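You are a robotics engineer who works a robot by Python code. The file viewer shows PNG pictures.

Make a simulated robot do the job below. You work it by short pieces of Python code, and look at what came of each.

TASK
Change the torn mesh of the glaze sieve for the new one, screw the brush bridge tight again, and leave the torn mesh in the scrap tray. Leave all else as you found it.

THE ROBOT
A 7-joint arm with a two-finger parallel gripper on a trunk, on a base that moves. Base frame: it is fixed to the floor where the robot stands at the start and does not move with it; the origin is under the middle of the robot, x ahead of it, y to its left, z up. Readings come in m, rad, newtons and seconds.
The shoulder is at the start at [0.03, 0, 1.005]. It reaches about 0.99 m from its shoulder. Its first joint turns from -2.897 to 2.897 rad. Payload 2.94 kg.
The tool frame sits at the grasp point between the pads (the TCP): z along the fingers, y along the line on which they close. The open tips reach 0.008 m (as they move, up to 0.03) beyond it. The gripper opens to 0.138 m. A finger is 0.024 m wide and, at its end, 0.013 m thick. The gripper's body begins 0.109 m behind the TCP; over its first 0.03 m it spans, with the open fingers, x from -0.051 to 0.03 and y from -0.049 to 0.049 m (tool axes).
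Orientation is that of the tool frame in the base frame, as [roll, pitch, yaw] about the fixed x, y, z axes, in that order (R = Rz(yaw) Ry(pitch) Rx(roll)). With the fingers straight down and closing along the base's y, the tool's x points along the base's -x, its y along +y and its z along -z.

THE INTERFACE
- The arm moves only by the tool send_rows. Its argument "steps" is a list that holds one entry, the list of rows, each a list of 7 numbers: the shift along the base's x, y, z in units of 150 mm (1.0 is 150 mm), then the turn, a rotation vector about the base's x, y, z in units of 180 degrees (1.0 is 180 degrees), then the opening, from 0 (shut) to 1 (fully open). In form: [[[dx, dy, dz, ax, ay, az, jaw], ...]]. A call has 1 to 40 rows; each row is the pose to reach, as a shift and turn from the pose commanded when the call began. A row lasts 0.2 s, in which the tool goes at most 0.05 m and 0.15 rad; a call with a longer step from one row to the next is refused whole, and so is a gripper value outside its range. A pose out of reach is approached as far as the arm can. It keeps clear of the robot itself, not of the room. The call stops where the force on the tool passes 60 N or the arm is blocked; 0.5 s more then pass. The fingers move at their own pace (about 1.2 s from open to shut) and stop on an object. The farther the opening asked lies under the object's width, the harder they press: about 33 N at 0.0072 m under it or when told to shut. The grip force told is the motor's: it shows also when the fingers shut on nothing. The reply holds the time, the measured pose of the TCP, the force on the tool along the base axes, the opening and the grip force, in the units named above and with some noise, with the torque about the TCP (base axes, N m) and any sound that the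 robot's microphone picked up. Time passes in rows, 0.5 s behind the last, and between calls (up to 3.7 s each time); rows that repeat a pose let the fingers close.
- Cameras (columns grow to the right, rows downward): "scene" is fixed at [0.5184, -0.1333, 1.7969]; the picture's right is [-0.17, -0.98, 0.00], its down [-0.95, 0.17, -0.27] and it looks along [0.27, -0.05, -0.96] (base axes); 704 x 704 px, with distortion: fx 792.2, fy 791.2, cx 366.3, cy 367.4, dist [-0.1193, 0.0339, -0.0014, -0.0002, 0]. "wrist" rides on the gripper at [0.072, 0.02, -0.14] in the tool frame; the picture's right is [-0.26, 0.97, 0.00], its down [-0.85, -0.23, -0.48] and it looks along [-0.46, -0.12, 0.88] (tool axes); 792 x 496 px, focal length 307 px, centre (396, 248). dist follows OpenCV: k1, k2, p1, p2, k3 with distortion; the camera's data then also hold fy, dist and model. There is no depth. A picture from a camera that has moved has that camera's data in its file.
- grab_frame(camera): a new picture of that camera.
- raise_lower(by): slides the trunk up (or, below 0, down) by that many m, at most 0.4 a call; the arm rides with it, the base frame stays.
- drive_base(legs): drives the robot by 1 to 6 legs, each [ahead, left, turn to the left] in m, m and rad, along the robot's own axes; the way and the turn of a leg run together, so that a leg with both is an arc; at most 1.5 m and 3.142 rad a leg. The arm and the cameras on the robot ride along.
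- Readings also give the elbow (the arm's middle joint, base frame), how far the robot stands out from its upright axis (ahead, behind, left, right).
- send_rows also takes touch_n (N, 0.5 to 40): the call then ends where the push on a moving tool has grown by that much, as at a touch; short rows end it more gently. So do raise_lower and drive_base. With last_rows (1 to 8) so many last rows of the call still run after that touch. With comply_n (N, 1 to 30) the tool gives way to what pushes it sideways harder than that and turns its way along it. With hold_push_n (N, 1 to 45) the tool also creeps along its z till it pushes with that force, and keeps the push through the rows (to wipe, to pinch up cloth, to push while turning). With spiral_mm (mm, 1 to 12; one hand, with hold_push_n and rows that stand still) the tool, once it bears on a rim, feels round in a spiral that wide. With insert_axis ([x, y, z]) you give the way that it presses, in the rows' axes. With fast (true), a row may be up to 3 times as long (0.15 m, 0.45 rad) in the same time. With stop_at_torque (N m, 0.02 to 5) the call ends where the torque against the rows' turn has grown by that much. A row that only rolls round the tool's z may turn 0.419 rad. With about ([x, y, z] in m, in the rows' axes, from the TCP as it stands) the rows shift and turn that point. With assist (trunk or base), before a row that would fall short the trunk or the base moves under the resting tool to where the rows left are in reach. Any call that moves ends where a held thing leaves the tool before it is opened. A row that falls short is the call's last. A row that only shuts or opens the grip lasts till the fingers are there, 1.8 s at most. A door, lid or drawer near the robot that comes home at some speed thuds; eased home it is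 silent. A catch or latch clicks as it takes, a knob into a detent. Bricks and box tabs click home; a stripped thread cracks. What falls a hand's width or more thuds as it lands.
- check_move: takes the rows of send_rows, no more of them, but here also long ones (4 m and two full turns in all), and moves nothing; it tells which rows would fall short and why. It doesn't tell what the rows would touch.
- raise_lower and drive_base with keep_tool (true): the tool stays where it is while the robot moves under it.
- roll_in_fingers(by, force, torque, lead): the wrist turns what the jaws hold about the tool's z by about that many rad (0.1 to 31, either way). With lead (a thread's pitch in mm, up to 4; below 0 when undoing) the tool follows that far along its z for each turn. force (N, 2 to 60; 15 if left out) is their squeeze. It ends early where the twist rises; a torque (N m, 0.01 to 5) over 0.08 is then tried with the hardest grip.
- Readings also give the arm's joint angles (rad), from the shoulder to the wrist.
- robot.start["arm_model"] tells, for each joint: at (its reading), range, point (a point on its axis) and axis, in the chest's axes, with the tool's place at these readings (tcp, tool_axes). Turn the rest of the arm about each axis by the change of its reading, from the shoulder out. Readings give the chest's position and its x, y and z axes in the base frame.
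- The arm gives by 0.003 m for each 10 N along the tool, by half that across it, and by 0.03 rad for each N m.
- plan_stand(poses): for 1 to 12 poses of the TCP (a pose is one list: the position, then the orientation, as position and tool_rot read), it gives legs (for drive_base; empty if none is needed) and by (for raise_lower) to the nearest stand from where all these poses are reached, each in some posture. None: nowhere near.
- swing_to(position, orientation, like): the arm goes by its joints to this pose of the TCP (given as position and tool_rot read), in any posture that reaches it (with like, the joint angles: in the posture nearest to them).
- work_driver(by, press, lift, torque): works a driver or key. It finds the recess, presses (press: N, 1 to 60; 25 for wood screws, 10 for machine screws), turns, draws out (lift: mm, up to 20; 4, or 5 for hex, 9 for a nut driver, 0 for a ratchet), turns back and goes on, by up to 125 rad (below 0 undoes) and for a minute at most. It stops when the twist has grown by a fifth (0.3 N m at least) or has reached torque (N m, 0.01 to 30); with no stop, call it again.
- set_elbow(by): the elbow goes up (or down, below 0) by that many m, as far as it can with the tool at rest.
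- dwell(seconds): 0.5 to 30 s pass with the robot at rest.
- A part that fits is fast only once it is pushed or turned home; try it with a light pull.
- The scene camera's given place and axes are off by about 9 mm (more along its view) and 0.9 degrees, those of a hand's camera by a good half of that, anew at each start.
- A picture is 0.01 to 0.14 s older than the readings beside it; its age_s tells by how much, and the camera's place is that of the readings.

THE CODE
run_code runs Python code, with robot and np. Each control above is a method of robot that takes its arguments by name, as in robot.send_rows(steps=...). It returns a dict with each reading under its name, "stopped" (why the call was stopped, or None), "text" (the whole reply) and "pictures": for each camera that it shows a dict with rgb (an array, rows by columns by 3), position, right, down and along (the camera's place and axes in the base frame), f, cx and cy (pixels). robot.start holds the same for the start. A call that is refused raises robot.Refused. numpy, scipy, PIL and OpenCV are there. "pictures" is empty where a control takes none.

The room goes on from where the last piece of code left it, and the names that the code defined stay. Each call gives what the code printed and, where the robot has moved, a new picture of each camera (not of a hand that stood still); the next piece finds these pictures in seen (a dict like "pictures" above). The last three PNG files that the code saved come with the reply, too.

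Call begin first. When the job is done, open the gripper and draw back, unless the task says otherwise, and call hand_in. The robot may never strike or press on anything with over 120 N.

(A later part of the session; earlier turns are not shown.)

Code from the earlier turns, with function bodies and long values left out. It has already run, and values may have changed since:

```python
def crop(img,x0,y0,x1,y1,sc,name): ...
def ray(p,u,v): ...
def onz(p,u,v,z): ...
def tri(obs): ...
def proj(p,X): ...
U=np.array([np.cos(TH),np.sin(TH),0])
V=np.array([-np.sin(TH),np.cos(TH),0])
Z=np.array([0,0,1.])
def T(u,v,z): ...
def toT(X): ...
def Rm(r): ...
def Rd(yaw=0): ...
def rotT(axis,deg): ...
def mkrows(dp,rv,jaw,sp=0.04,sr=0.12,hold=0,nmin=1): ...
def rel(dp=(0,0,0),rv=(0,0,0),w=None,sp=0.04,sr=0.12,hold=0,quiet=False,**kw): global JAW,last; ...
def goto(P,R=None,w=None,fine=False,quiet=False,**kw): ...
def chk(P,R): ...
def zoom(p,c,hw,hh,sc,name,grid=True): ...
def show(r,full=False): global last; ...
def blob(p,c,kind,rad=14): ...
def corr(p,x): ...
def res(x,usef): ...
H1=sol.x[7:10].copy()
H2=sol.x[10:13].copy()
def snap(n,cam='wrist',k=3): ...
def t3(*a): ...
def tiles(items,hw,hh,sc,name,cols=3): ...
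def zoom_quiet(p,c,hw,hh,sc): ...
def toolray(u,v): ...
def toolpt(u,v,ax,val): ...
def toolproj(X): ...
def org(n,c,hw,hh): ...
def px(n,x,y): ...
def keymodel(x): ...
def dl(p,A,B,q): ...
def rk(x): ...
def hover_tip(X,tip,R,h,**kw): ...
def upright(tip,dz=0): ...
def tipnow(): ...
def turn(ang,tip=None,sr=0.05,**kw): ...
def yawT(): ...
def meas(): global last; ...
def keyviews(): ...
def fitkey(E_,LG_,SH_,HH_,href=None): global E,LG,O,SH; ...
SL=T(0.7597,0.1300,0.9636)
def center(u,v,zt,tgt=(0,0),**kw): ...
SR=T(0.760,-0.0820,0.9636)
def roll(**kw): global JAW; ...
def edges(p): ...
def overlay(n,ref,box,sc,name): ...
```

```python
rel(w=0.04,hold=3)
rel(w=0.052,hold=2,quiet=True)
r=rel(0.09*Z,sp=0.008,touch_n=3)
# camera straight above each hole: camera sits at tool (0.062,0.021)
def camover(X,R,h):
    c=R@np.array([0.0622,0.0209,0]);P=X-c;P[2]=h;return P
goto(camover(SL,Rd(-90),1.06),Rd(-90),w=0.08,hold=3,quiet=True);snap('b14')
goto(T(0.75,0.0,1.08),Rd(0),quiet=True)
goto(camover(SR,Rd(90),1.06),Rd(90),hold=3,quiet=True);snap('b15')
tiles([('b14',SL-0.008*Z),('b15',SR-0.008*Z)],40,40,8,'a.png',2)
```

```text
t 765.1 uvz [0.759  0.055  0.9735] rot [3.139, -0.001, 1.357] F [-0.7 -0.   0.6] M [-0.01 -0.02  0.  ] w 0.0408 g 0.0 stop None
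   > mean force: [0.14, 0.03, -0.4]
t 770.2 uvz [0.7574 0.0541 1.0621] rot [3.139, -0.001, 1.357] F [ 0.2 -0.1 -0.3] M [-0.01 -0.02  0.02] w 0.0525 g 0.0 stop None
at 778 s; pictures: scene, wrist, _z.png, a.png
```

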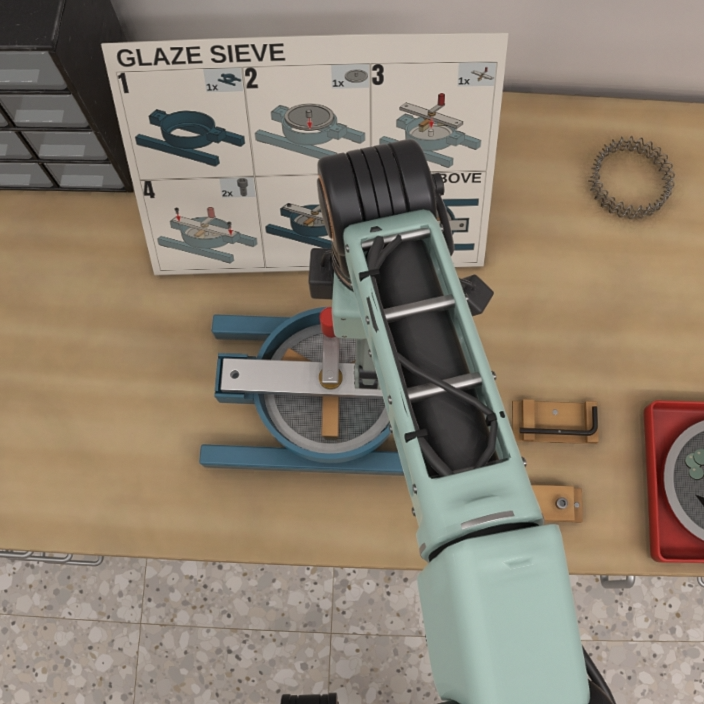

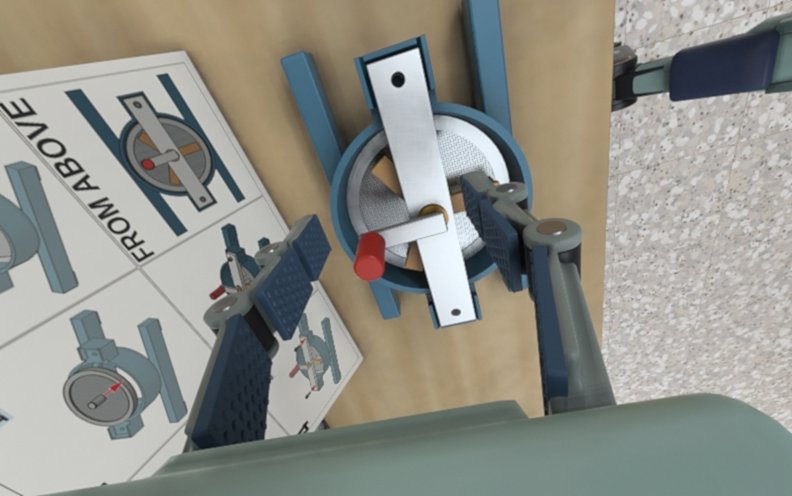

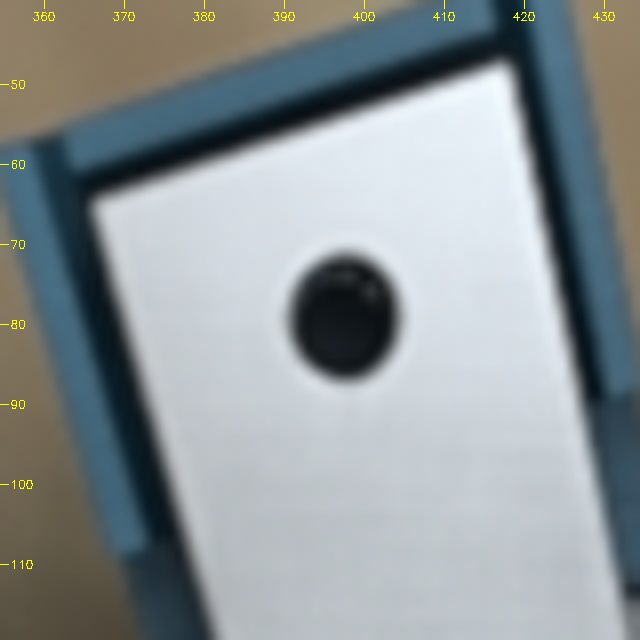

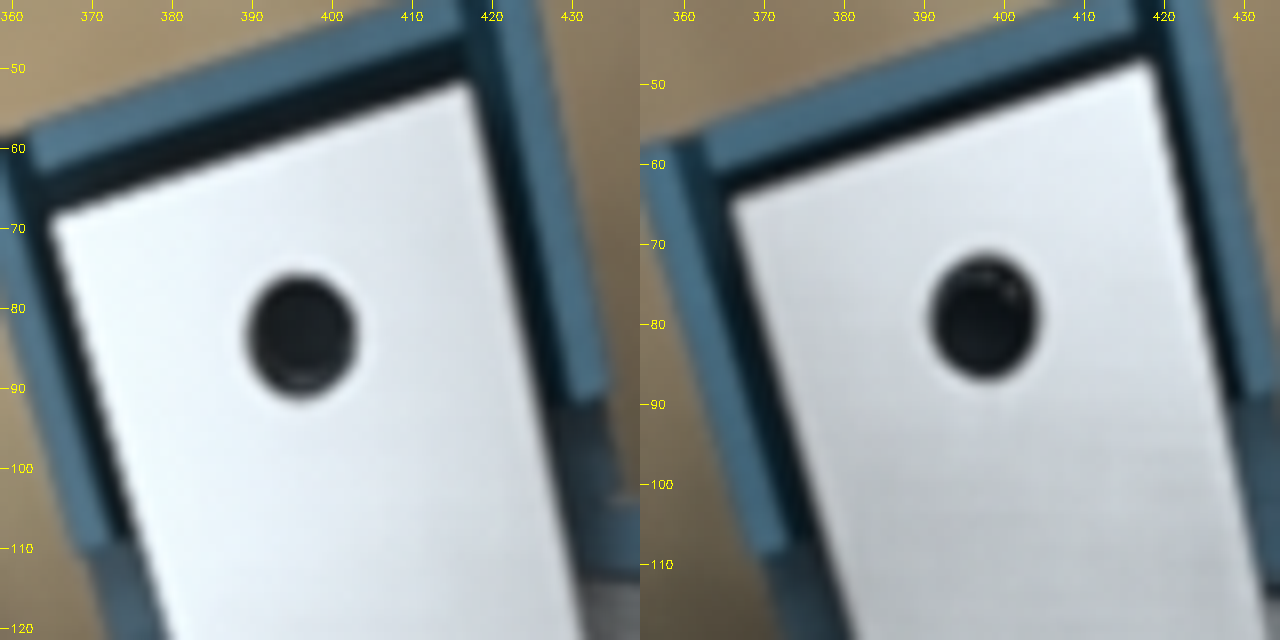

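```python
goto(T(0.68,-0.18,1.06),Rd(0),w=0.024,quiet=True)
goto(H2+0.09*Z,Rd(0),quiet=True)
goto(H2+0.043*Z,Rd(0),fine=True)
p=snap('p0');zoom('p0',(390,208),30,30,12,'a.png');print(toolproj([0,0,0.035]))
```

```text
t 783.4 uvz [ 0.6412 -0.246   0.9226] rot [-3.138, 0.0, 2.926] F [ 0.5 -0.5 -0.5] M [-0.02  0.01  0.01] w 0.0236 g 0.1 stop None
a.png origin 360 178 scale 12
[391.0707 208.1932]
at 783 s; pictures: scene, wrist, a.png
```

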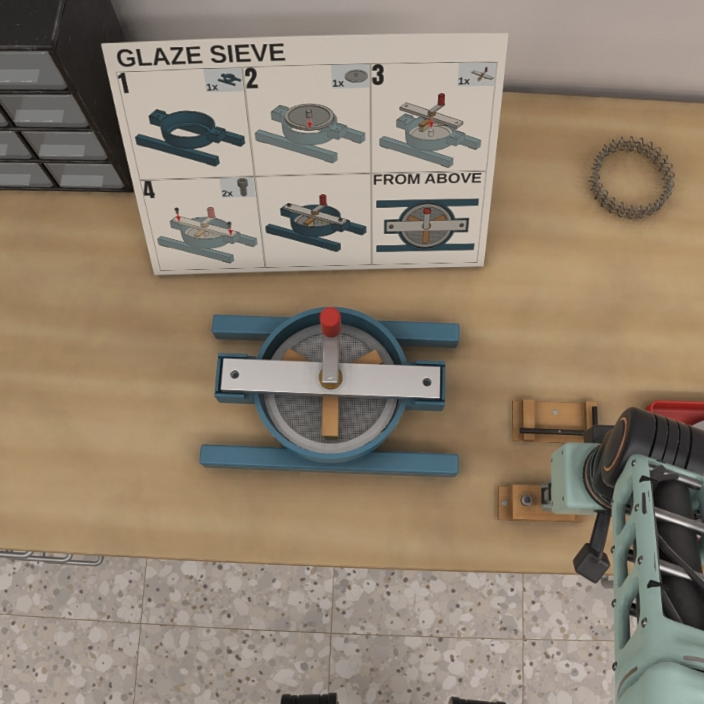

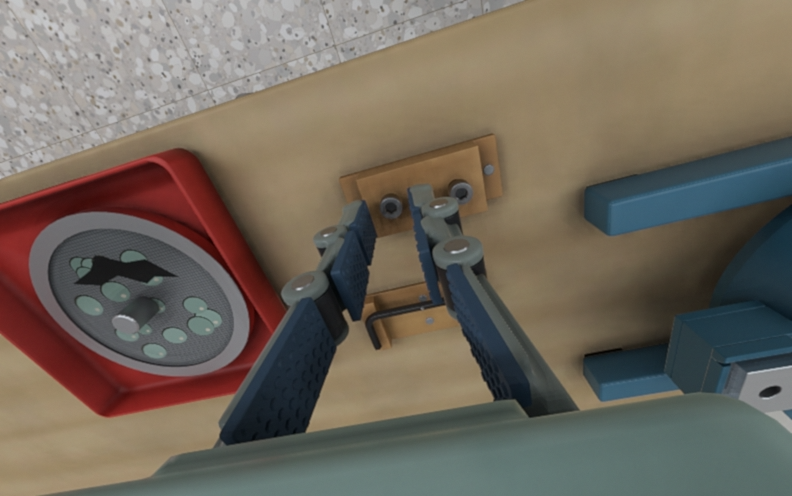

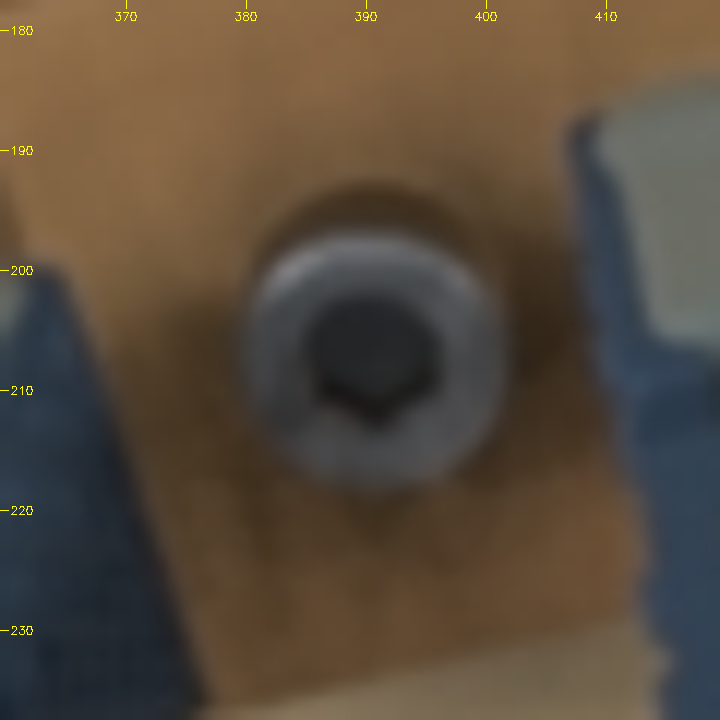

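```python
center(390.6,207.4,0.033,w=0.022)
r=rel(-0.014*Z,sp=0.001,touch_n=2.5)
rel(0.0015*Z,hold=1)
rel(w=0.0,hold=5)
r=rel(0.022*Z,sp=0.003,touch_n=5)
assert r['width']>0.011 and not r['stopped']
goto(T(0.65,-0.23,1.04),Rd(0),quiet=True)
goto(T(0.76,-0.082,1.05),Rd(0),quiet=True)
goto(T(0.76,-0.082,1.031),Rd(0),fine=True)
p=snap('p1');zoom('p1',(390,200),40,40,10,'a.png');print(toolproj([0,0,0.075]))
```

```text
shift tool [0.0013 0.0001 0.    ]
t 784.5 uvz [ 0.6393 -0.2463  0.9233] rot [-3.138, 0.0, 2.926] F [ 0.3 -0.3  0.4] M [ 0.01 -0.04 -0.01] w 0.0221 g 0.1 stop None
   > mean force: [0.11, 0.09, 0.26]
t 788.0 uvz [ 0.6395 -0.246   0.9112] rot [-3.138, 0.0, 2.926] F [-0.3 -0.3  0.4] M [0.01 0.01 0.  ] w 0.0221 g 0.0 stop stopped in row 14: the force on the tool changed by as much as was asked; the commanded pose now lies on the row's line, as far along as the tool got
   > stopped in row 14: the force on the tool changed by as much as was asked; the commanded pose now lies on the row's line, as far along as the tool got
t 788.5 uvz [ 0.6399 -0.2454  0.912 ] rot [-3.138, 0.0, 2.926] F [ 0.1 -0.6 -0.5] M [-0.02  0.01  0.01] w 0.0221 g 0.0 stop None
t 790.3 uvz [ 0.6399 -0.2455  0.912 ] rot [-3.138, 0.0, 2.926] F [-0.3  0.4  0.1] M [ 0.   -0.01 -0.02] w 0.0126 g 33.3 stop None
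   > mean force: [-0.12, -0.12, -0.02]
t 792.3 uvz [ 0.6396 -0.2455  0.935 ] rot [-3.138, 0.0, 2.926] F [ 0.3 -0.1  0.9] M [-0.01 -0.02  0.02] w 0.0126 g 32.9 stop None
t 796.1 uvz [ 0.7603 -0.0821  1.0319] rot [-3.135, -0.002, 2.932] F [-0.2 -0.2  0. ] M [ 0.05  0.02 -0.01] w 0.0126 g 33.1 stop None
a.png origin 350 160 scale 10
[392.0863 187.4894]
at 796 s; pictures: scene, wrist, a.png
```

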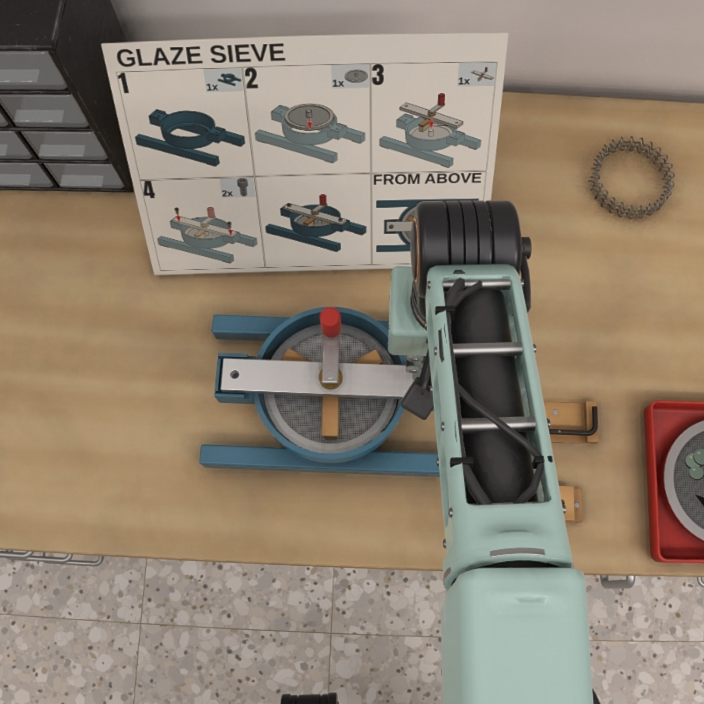

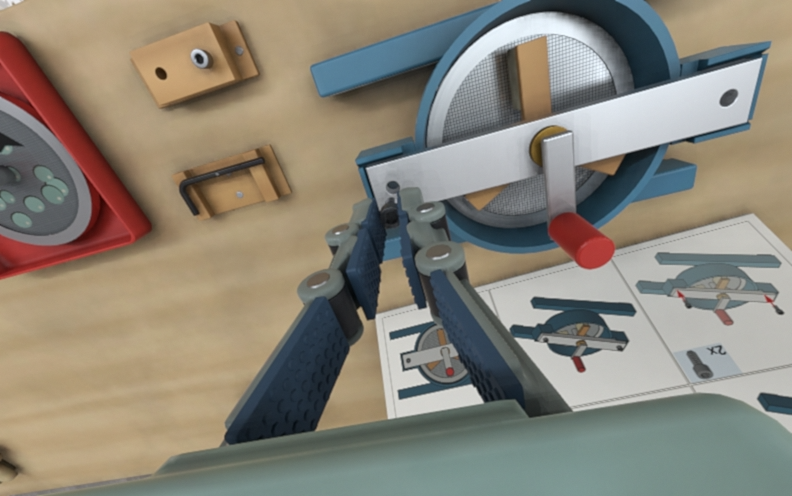

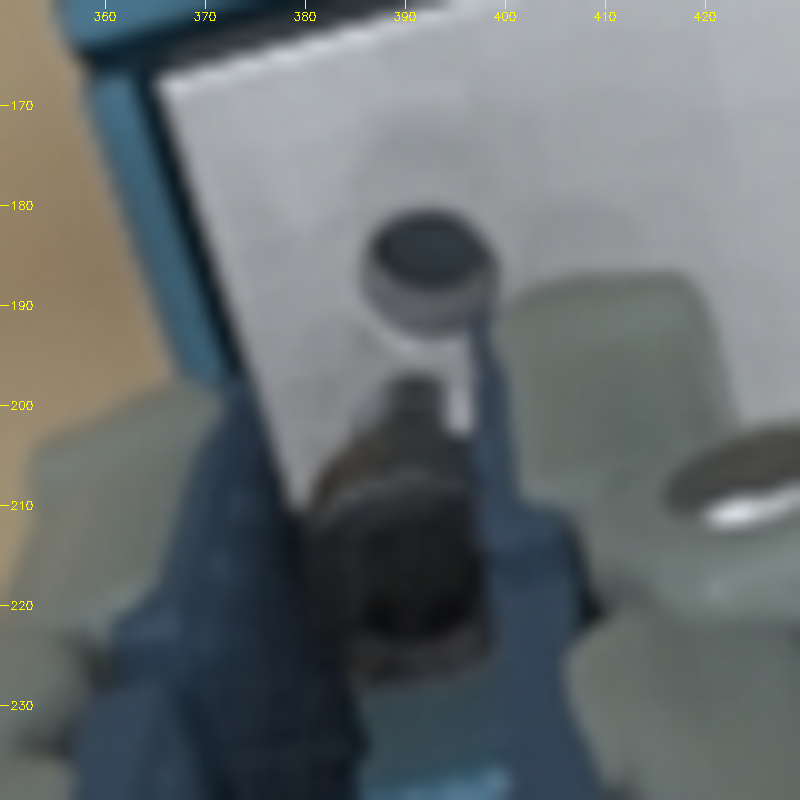

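```python
center(392.4,186.8,0.076,tgt=(0,-0.0003))
rel(-0.022*Z,sp=0.008,quiet=True)
r=rel(-0.022*Z,sp=0.001,touch_n=2.5)
p=snap('p2');zoom('p2',(390,205),40,40,10,'a.png')
```

```text
shift tool [ 0.0001  0.0005 -0.    ]
t 796.8 uvz [ 0.7603 -0.0817  1.0314] rot [-3.135, -0.002, 2.932] F [ 0.4 -0.1 -0.2] M [-0.04  0.    0.04] w 0.0126 g 33.0 stop None
   > mean force: [0.02, 0.73, 0.17]
t 802.1 uvz [ 0.7598 -0.0806  0.9903] rot [-3.135, -0.002, 2.932] F [-0.4 -0.6  0.3] M [0.02 0.   0.01] w 0.0126 g 32.9 stop stopped in row 19: the force on the tool changed by as much as was asked; the commanded pose now lies on the row's line, as far along as the tool got
   > stopped in row 19: the force on the tool changed by as much as was asked; the commanded pose now lies on the row's line, as far along as the tool got
a.png origin 350 165 scale 10
at 802 s; pictures: scene, wrist, a.png
```

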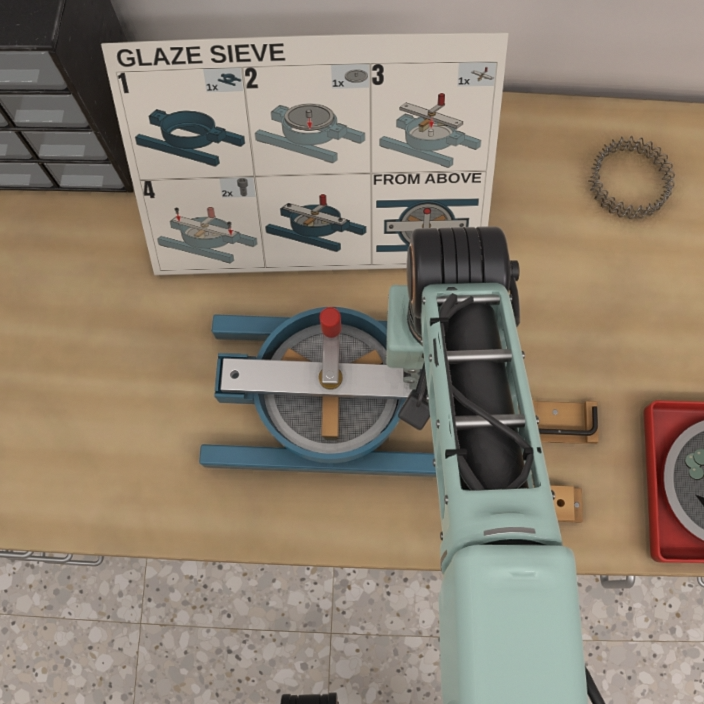

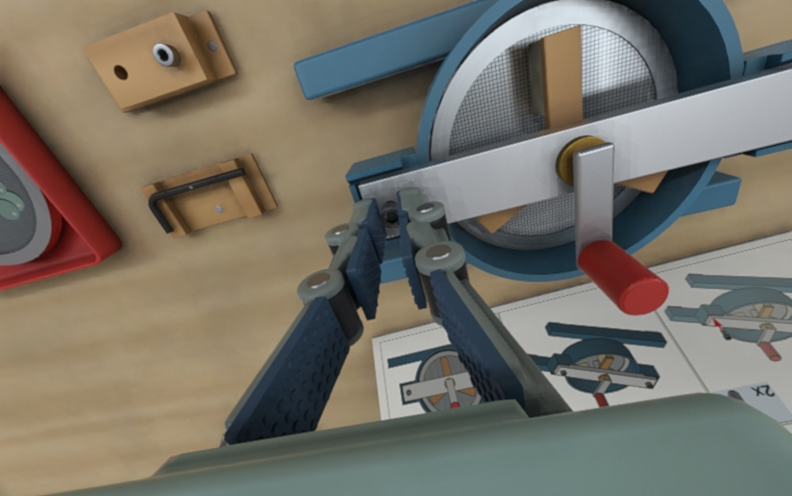

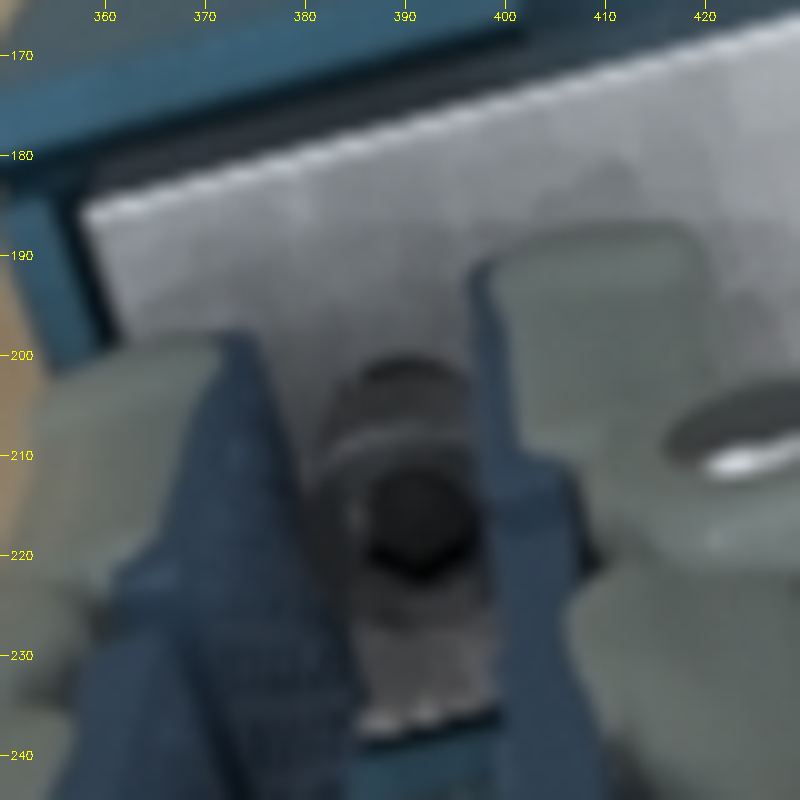

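```python
r=roll(by=15,force=15,lead=1.25,torque=0.07)
p=snap('p3');zoom('p3',(390,205),40,40,10,'a.png')
```

```text
t 845.1 uvz [ 0.7596 -0.0815  0.9864] rot [3.14, 0.01, 0.491] F [-0.6 -1.1 -0.9] M [ 0.02 -0.05 -0.01] w 0.0197 g 0.1 stop None
   > mean force: [-0.02, -0.1, -0.02]
   > fingers rolled: 14.992
   > strokes: 6
a.png origin 350 165 scale 10
at 845 s; pictures: scene, wrist, a.png
```

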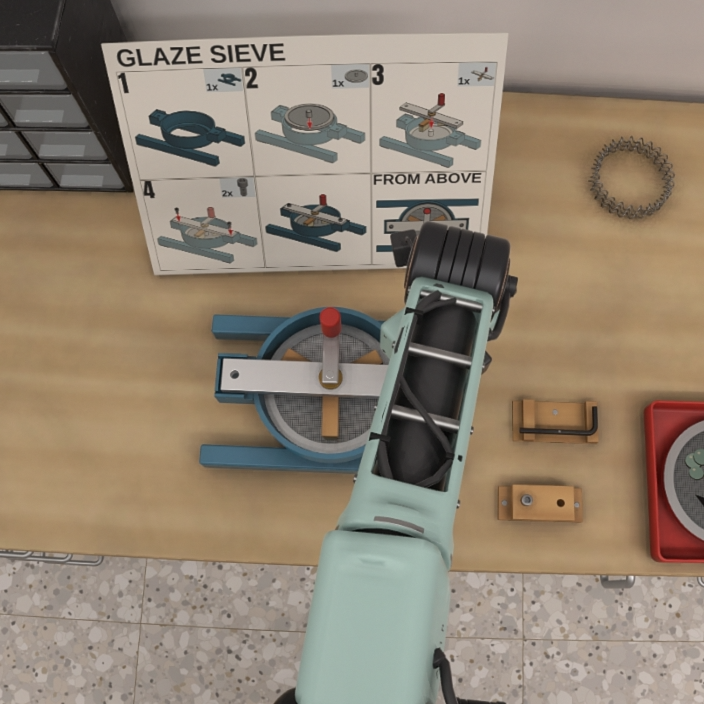

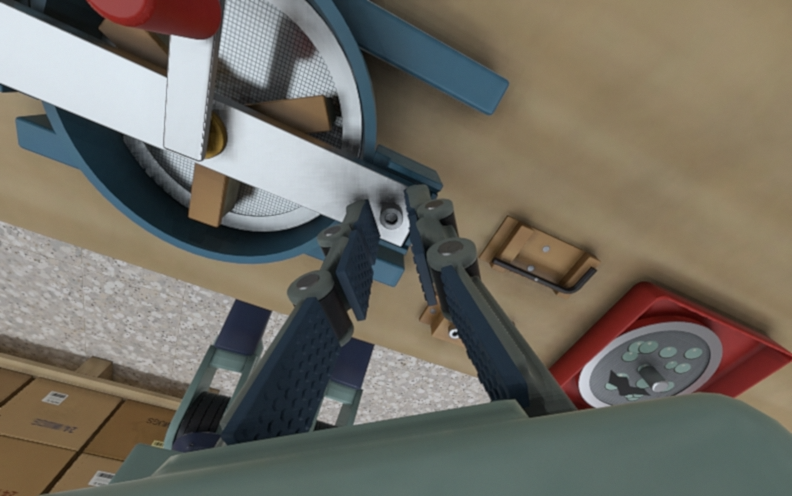

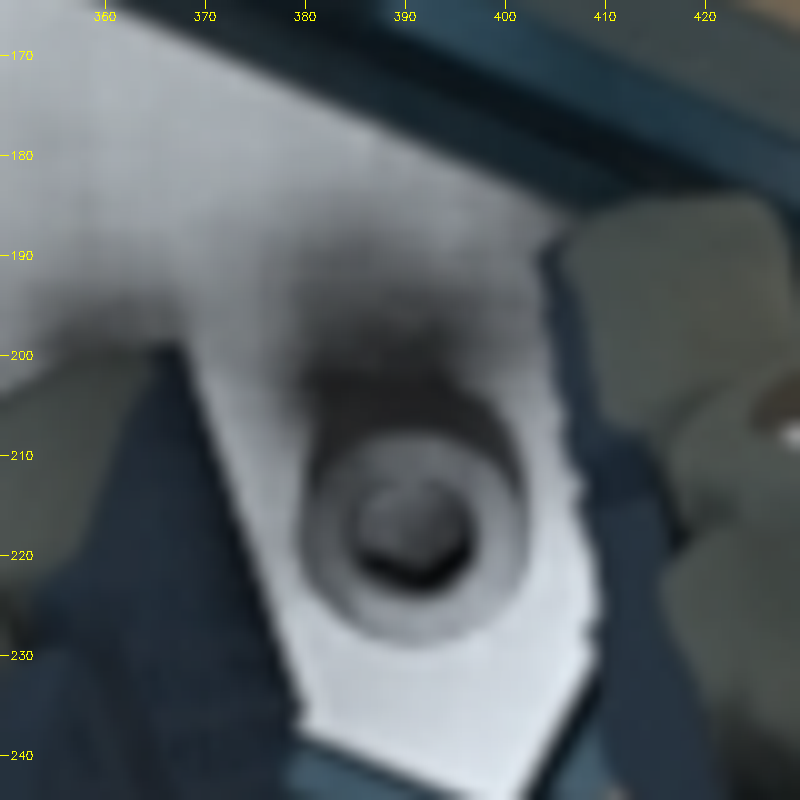

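```python
rel(0.05*Z,sp=0.015,quiet=True)
goto(T(0.68,-0.18,1.04),Rd(-70),w=0.023,quiet=True)
goto(H1+0.10*Z,Rd(0),quiet=True)
goto(H1+0.043*Z,Rd(0),fine=True)
p=snap('p4');zoom('p4',(390,208),30,30,12,'a.png');print(toolproj([0,0,0.035]))
```

```text
t 853.1 uvz [ 0.6386 -0.205   0.9264] rot [-3.138, 0.004, 2.933] F [-0.2  0.4  0.9] M [0.01 0.03 0.01] w 0.0228 g 0.0 stop None
a.png origin 360 178 scale 12
[391.0707 208.1932]
at 853 s; pictures: scene, wrist, a.png
```

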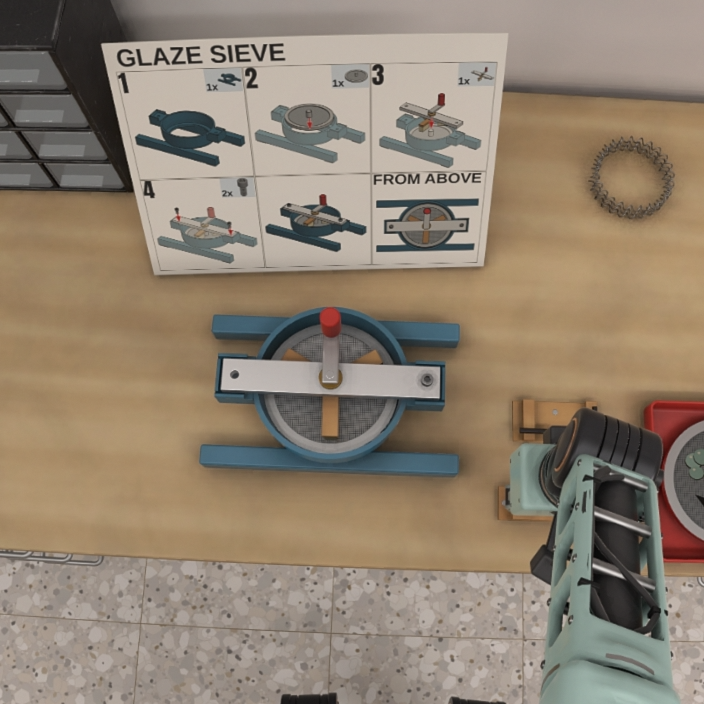

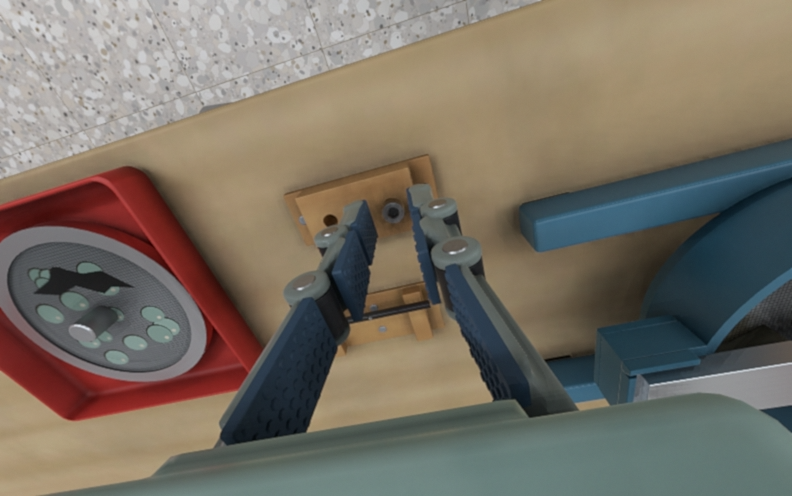

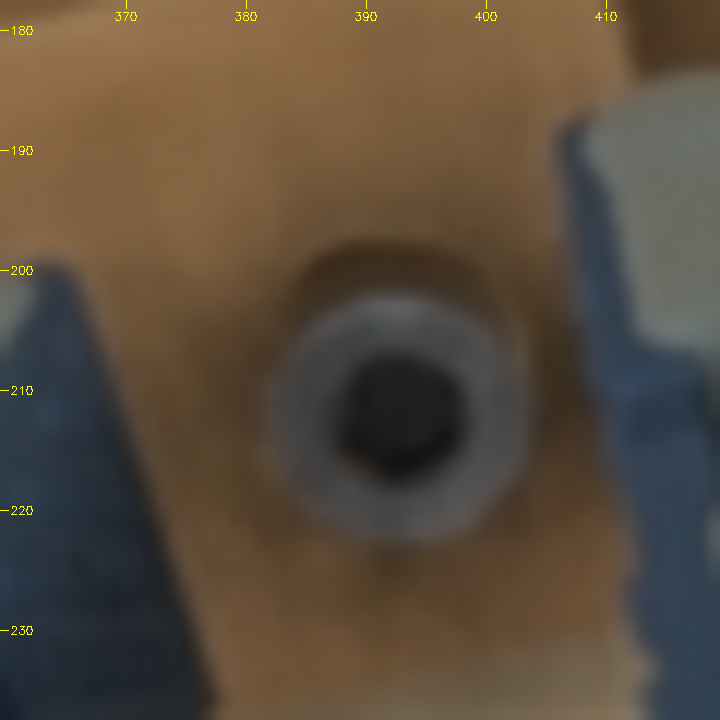

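```python
center(392.8,212.2,0.0355)
r=rel(-0.018*Z,sp=0.001,touch_n=2.5)
rel(0.0015*Z,hold=1)
rel(w=0.0,hold=5)
r=rel(0.022*Z,sp=0.003,touch_n=5)
assert r['width']>0.011 and not r['stopped']
goto(T(0.64,-0.2,1.08),Rd(0),quiet=True)
goto(T(0.70,0.13,1.08),Rd(0),quiet=True)
goto(T(0.7597,0.130,1.06),Rd(0),quiet=True)
goto(T(0.7597,0.130,1.031),Rd(0),fine=True)
p=snap('p5');zoom('p5',(390,200),40,40,10,'a.png');print(toolproj([0,0,0.075]))
```

```text
shift tool [-0.0029  0.0002  0.    ]
t 853.8 uvz [ 0.6425 -0.2048  0.926 ] rot [-3.14, 0.004, 2.935] F [-0.5 -0.1  1.3] M [ 0.04 -0.01 -0.01] w 0.0228 g 0.1 stop None
   > mean force: [0.19, 0.03, 0.05]
t 857.9 uvz [ 0.6414 -0.2034  0.9096] rot [-3.138, 0.004, 2.935] F [-0.1 -0.5  0.2] M [-0.02 -0.01  0.04] w 0.0228 g 0.0 stop stopped in row 18: the force on the tool changed by as much as was asked; the commanded pose now lies on the row's line, as far along as the tool got
   > stopped in row 18: the force on the tool changed by as much as was asked; the commanded pose now lies on the row's line, as far along as the tool got
t 858.4 uvz [ 0.642  -0.2032  0.9119] rot [-3.14, 0.004, 2.933] F [ 0.2 -0.8  0.9] M [-0.04  0.    0.02] w 0.0228 g 0.1 stop None
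t 860.2 uvz [ 0.642  -0.2035  0.9119] rot [-3.138, 0.004, 2.933] F [-0.5 -1.2 -0.4] M [-0.02 -0.    0.01] w 0.0129 g 33.0 stop None
   > mean force: [-0.15, -0.79, -0.04]
t 862.1 uvz [ 0.6406 -0.2049  0.9351] rot [-3.14, 0.004, 2.933] F [ 1.1 -0.9 -0.3] M [-0.01  0.01 -0.01] w 0.0129 g 32.6 stop None
t 867.7 uvz [0.7598 0.1306 1.0309] rot [3.137, -0.002, 2.932] F [ 0.3  0.8 -0.7] M [ 0.02 -0.05  0.  ] w 0.0129 g 32.9 stop None
a.png origin 350 160 scale 10
[392.0863 187.4894]
at 868 s; pictures: scene, wrist, a.png
```

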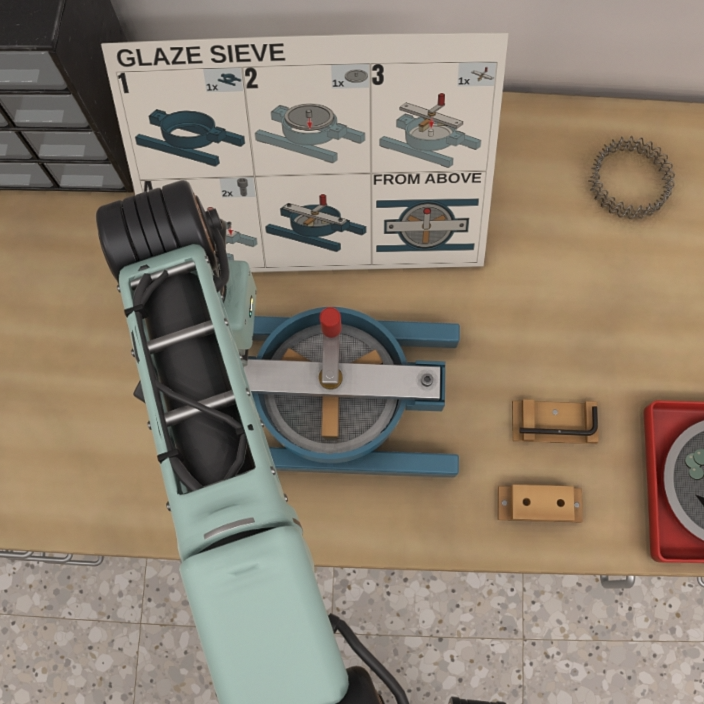

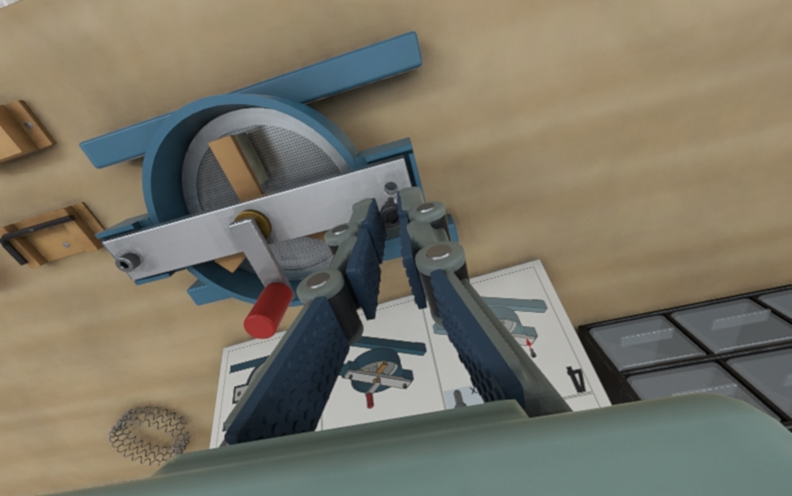

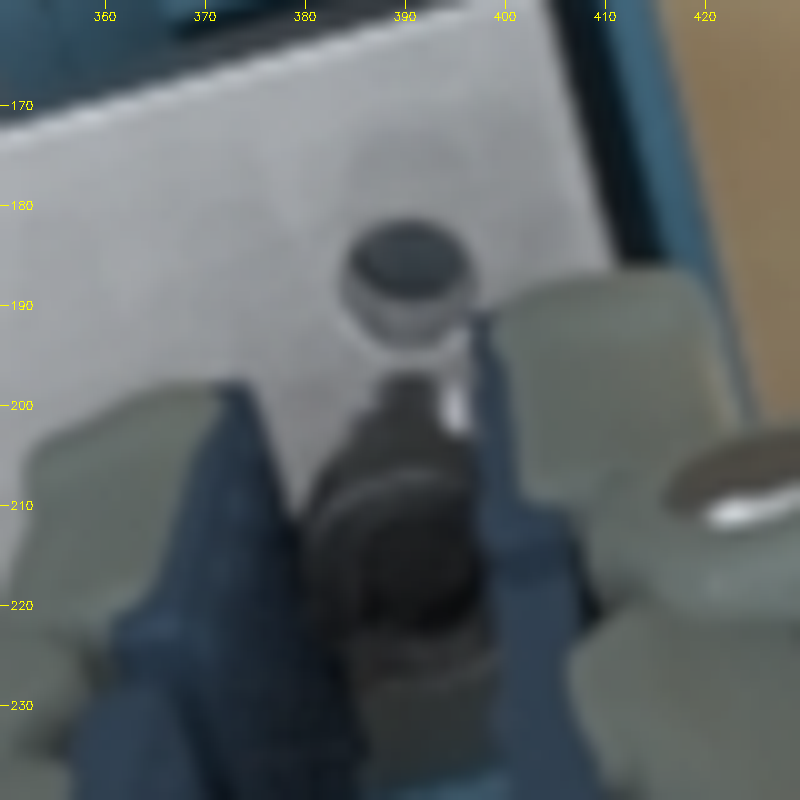

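```python
center(390.3,187.8,0.075,tgt=(0.0002,-0.0003))
rel(-0.022*Z,sp=0.008,quiet=True)
r=rel(-0.022*Z,sp=0.001,touch_n=2.5)
assert r['position'][2]<0.993
r=roll(by=15,force=15,lead=1.25,torque=0.07)
p=snap('p6');zoom('p6',(390,205),40,40,10,'a.png')
```

```text
shift tool [-0.0001 -0.001  -0.    ]
t 868.4 uvz [0.7594 0.1293 1.0297] rot [3.139, -0.002, 2.932] F [ 0.8  0.5 -0.6] M [-0.    0.01 -0.03] w 0.0129 g 32.6 stop None
   > mean force: [-0.26, -0.26, -0.16]
t 873.9 uvz [0.7588 0.1294 0.991 ] rot [3.134, -0.001, 2.933] F [ 0.   2.7 -0.6] M [ 0.07 -0.03  0.  ] w 0.0129 g 32.4 stop stopped in row 20: the force on the tool changed by as much as was asked; the commanded pose now lies on the row's line, as far along as the tool got
   > stopped in row 20: the force on the tool changed by as much as was asked; the commanded pose now lies on the row's line, as far along as the tool got
t 918.1 uvz [0.7593 0.131  0.9877] rot [-3.136, -0.003, 0.477] F [0.3 0.4 0.3] M [0.01 0.01 0.  ] w 0.02 g 0.0 stop None
   > mean force: [0.0, -0.09, -0.08]
   > fingers rolled: 14.992
   > strokes: 6
a.png origin 350 165 scale 10
at 918 s; pictures: scene, wrist, a.png
```

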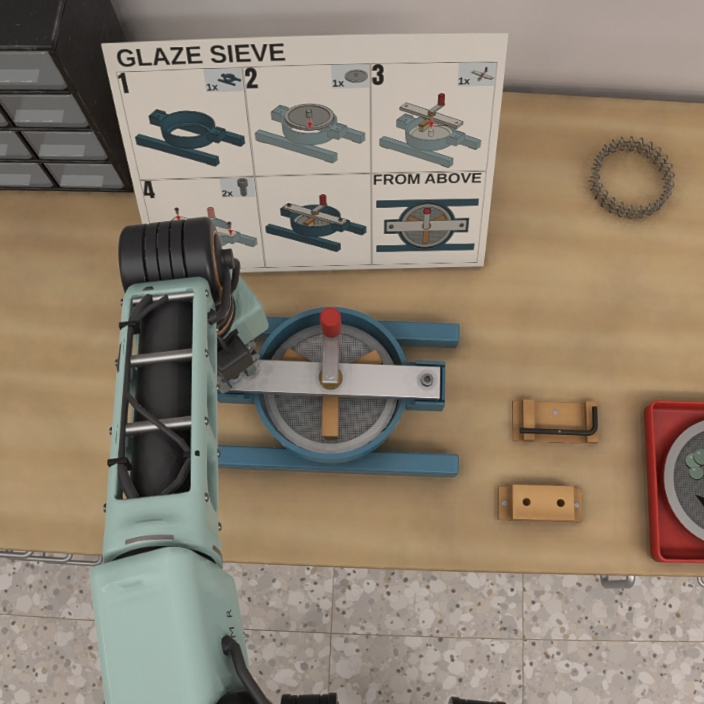

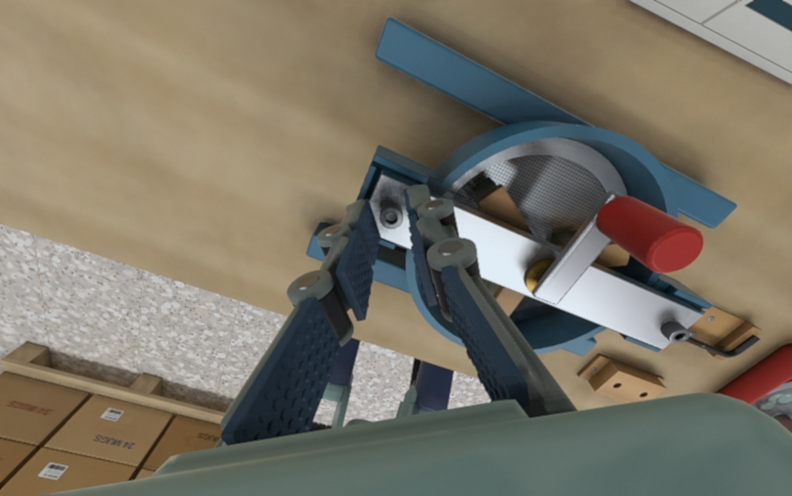

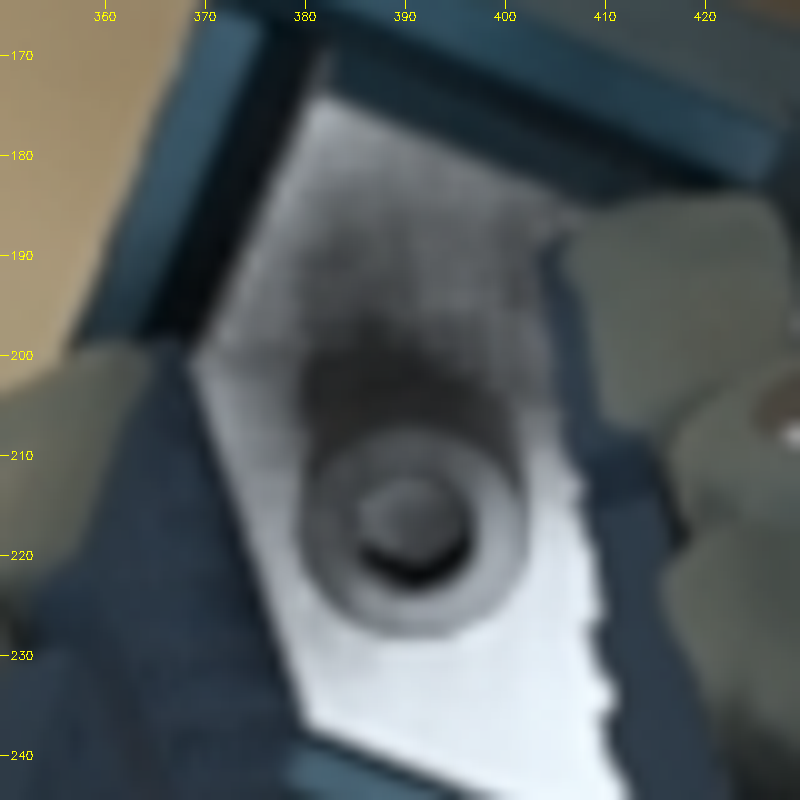

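```python
rel(0.002*Z,hold=2)
r=roll(by=19,force=15,lead=1.25,torque=0.07)
p=snap('p7');zoom('p7',(390,205),40,40,10,'a.png')
```

```text
t 918.8 uvz [0.7594 0.1301 0.9903] rot [-3.136, -0.001, 0.477] F [-0.1 -0.6 -0.1] M [ 0.01 -0.01  0.01] w 0.02 g 0.1 stop None
   > mean force: [0.0, -0.32, 0.09]
t 973.8 uvz [0.76   0.1298 0.9882] rot [3.132, -0.006, 3.043] F [ 0.1 -0.4  0.2] M [-0.03  0.03  0.  ] w 0.0187 g 0.0 stop the twist at the wrist rose to the torque asked for
   > mean force: [0.05, 0.14, -0.07]
   > fingers rolled: 12.811
   > strokes: 7
   > stopped: the twist at the wrist rose to the torque asked for
a.png origin 350 165 scale 10
at 974 s; pictures: scene, wrist, a.png
```

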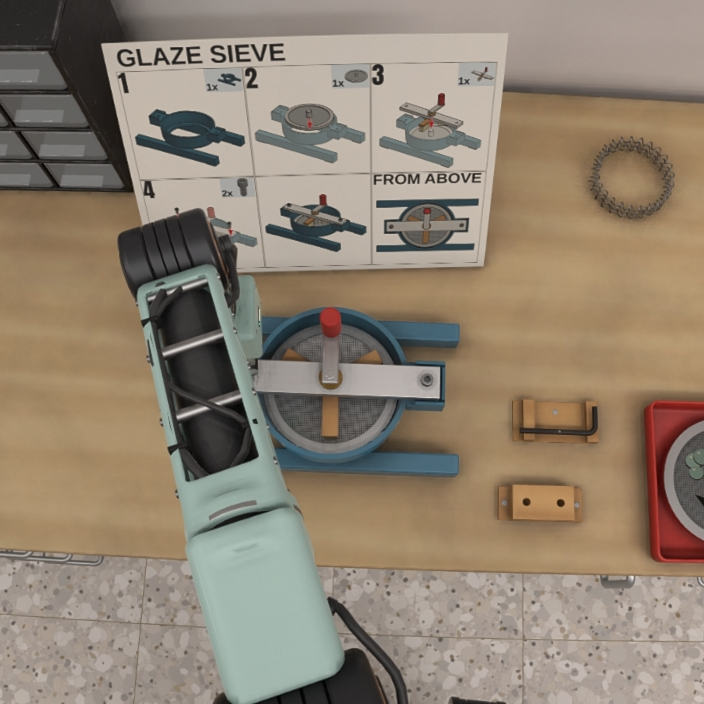

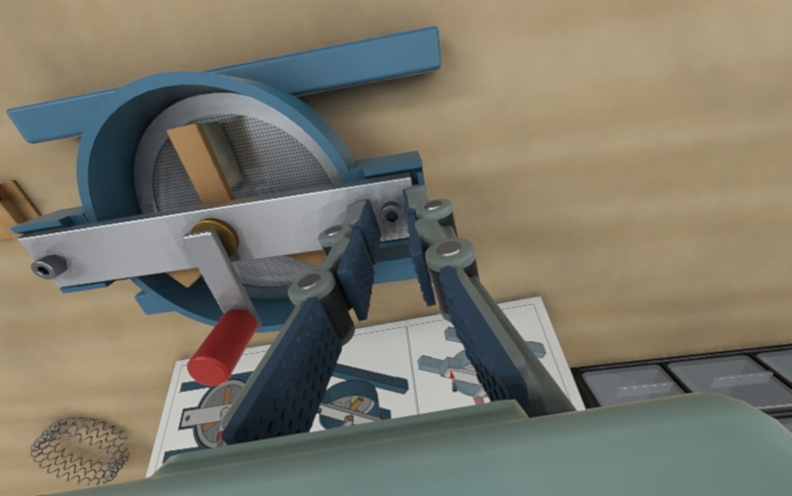

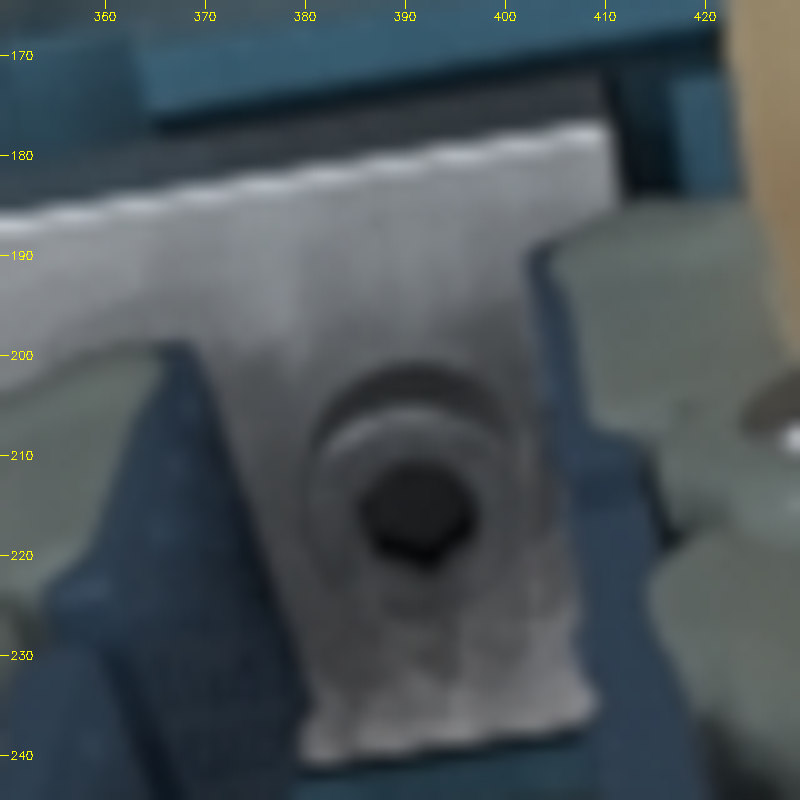

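```python
rel(0.09*Z,sp=0.02,w=0.024,quiet=True)
goto(T(0.76,-0.0817,1.075),Rd(0),quiet=True)
goto(T(0.76,-0.0817,1.002),Rd(0),fine=True,sp=0.02)
p=snap('p8');zoom('p8',(390,208),30,30,12,'a.png');print(toolproj([0,0,0.0355]))
```

```text
t 978.6 uvz [ 0.7599 -0.0825  1.0017] rot [3.138, -0.006, 2.936] F [ 0.3 -0.3 -0.4] M [ 0.03  0.02 -0.01] w 0.0237 g 0.1 stop None
a.png origin 360 178 scale 12
[391.0858 207.8848]
at 979 s; pictures: scene, wrist, a.png
```

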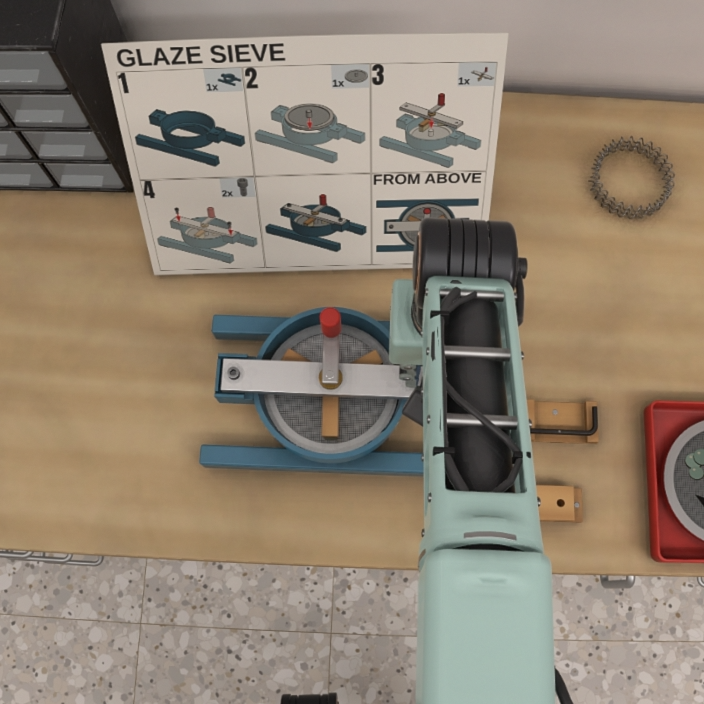

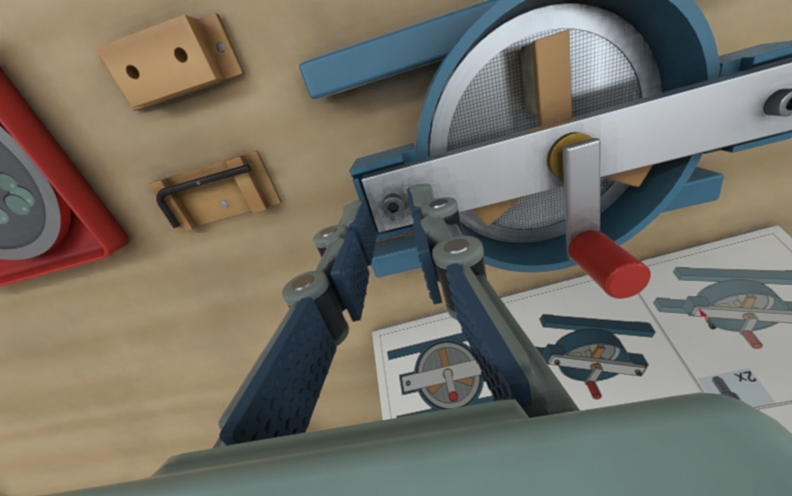

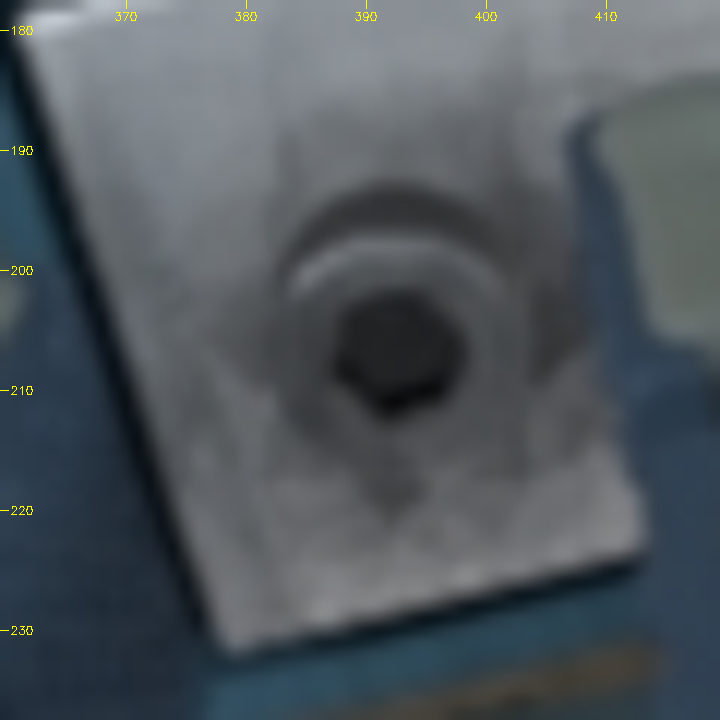

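```python
center(392.7,206.9,0.0355)
rel(-0.0118*Z,sp=0.002,touch_n=2.5)
r=roll(by=19,force=15,lead=1.25,torque=0.07)
p=snap('p9');zoom('p9',(390,205),40,40,10,'a.png')
```

```text
shift tool [0.0003 0.0011 0.    ]
t 979.3 uvz [ 0.7592 -0.0818  1.0031] rot [3.138, -0.006, 2.936] F [-0.6 -0.3 -0.3] M [-0.05  0.03  0.02] w 0.0237 g 0.0 stop None
   > mean force: [0.03, -0.3, -0.3]
t 980.9 uvz [ 0.7606 -0.0814  0.9899] rot [3.138, -0.006, 2.936] F [-0.3 -1.  -0.1] M [0.   0.   0.01] w 0.0237 g 0.1 stop None
t 1029.7 uvz [ 0.7588 -0.0828  0.9879] rot [3.139, -0.001, 2.33] F [-0.5 -0.2  0.3] M [0.03 0.02 0.  ] w 0.0208 g 0.0 stop the twist at the wrist rose to the torque asked for
   > mean force: [-0.06, -0.13, -0.08]
   > fingers rolled: 13.055
   > strokes: 7
   > stopped: the twist at the wrist rose to the torque asked for
a.png origin 350 165 scale 10
at 1030 s; pictures: scene, wrist, a.png
```

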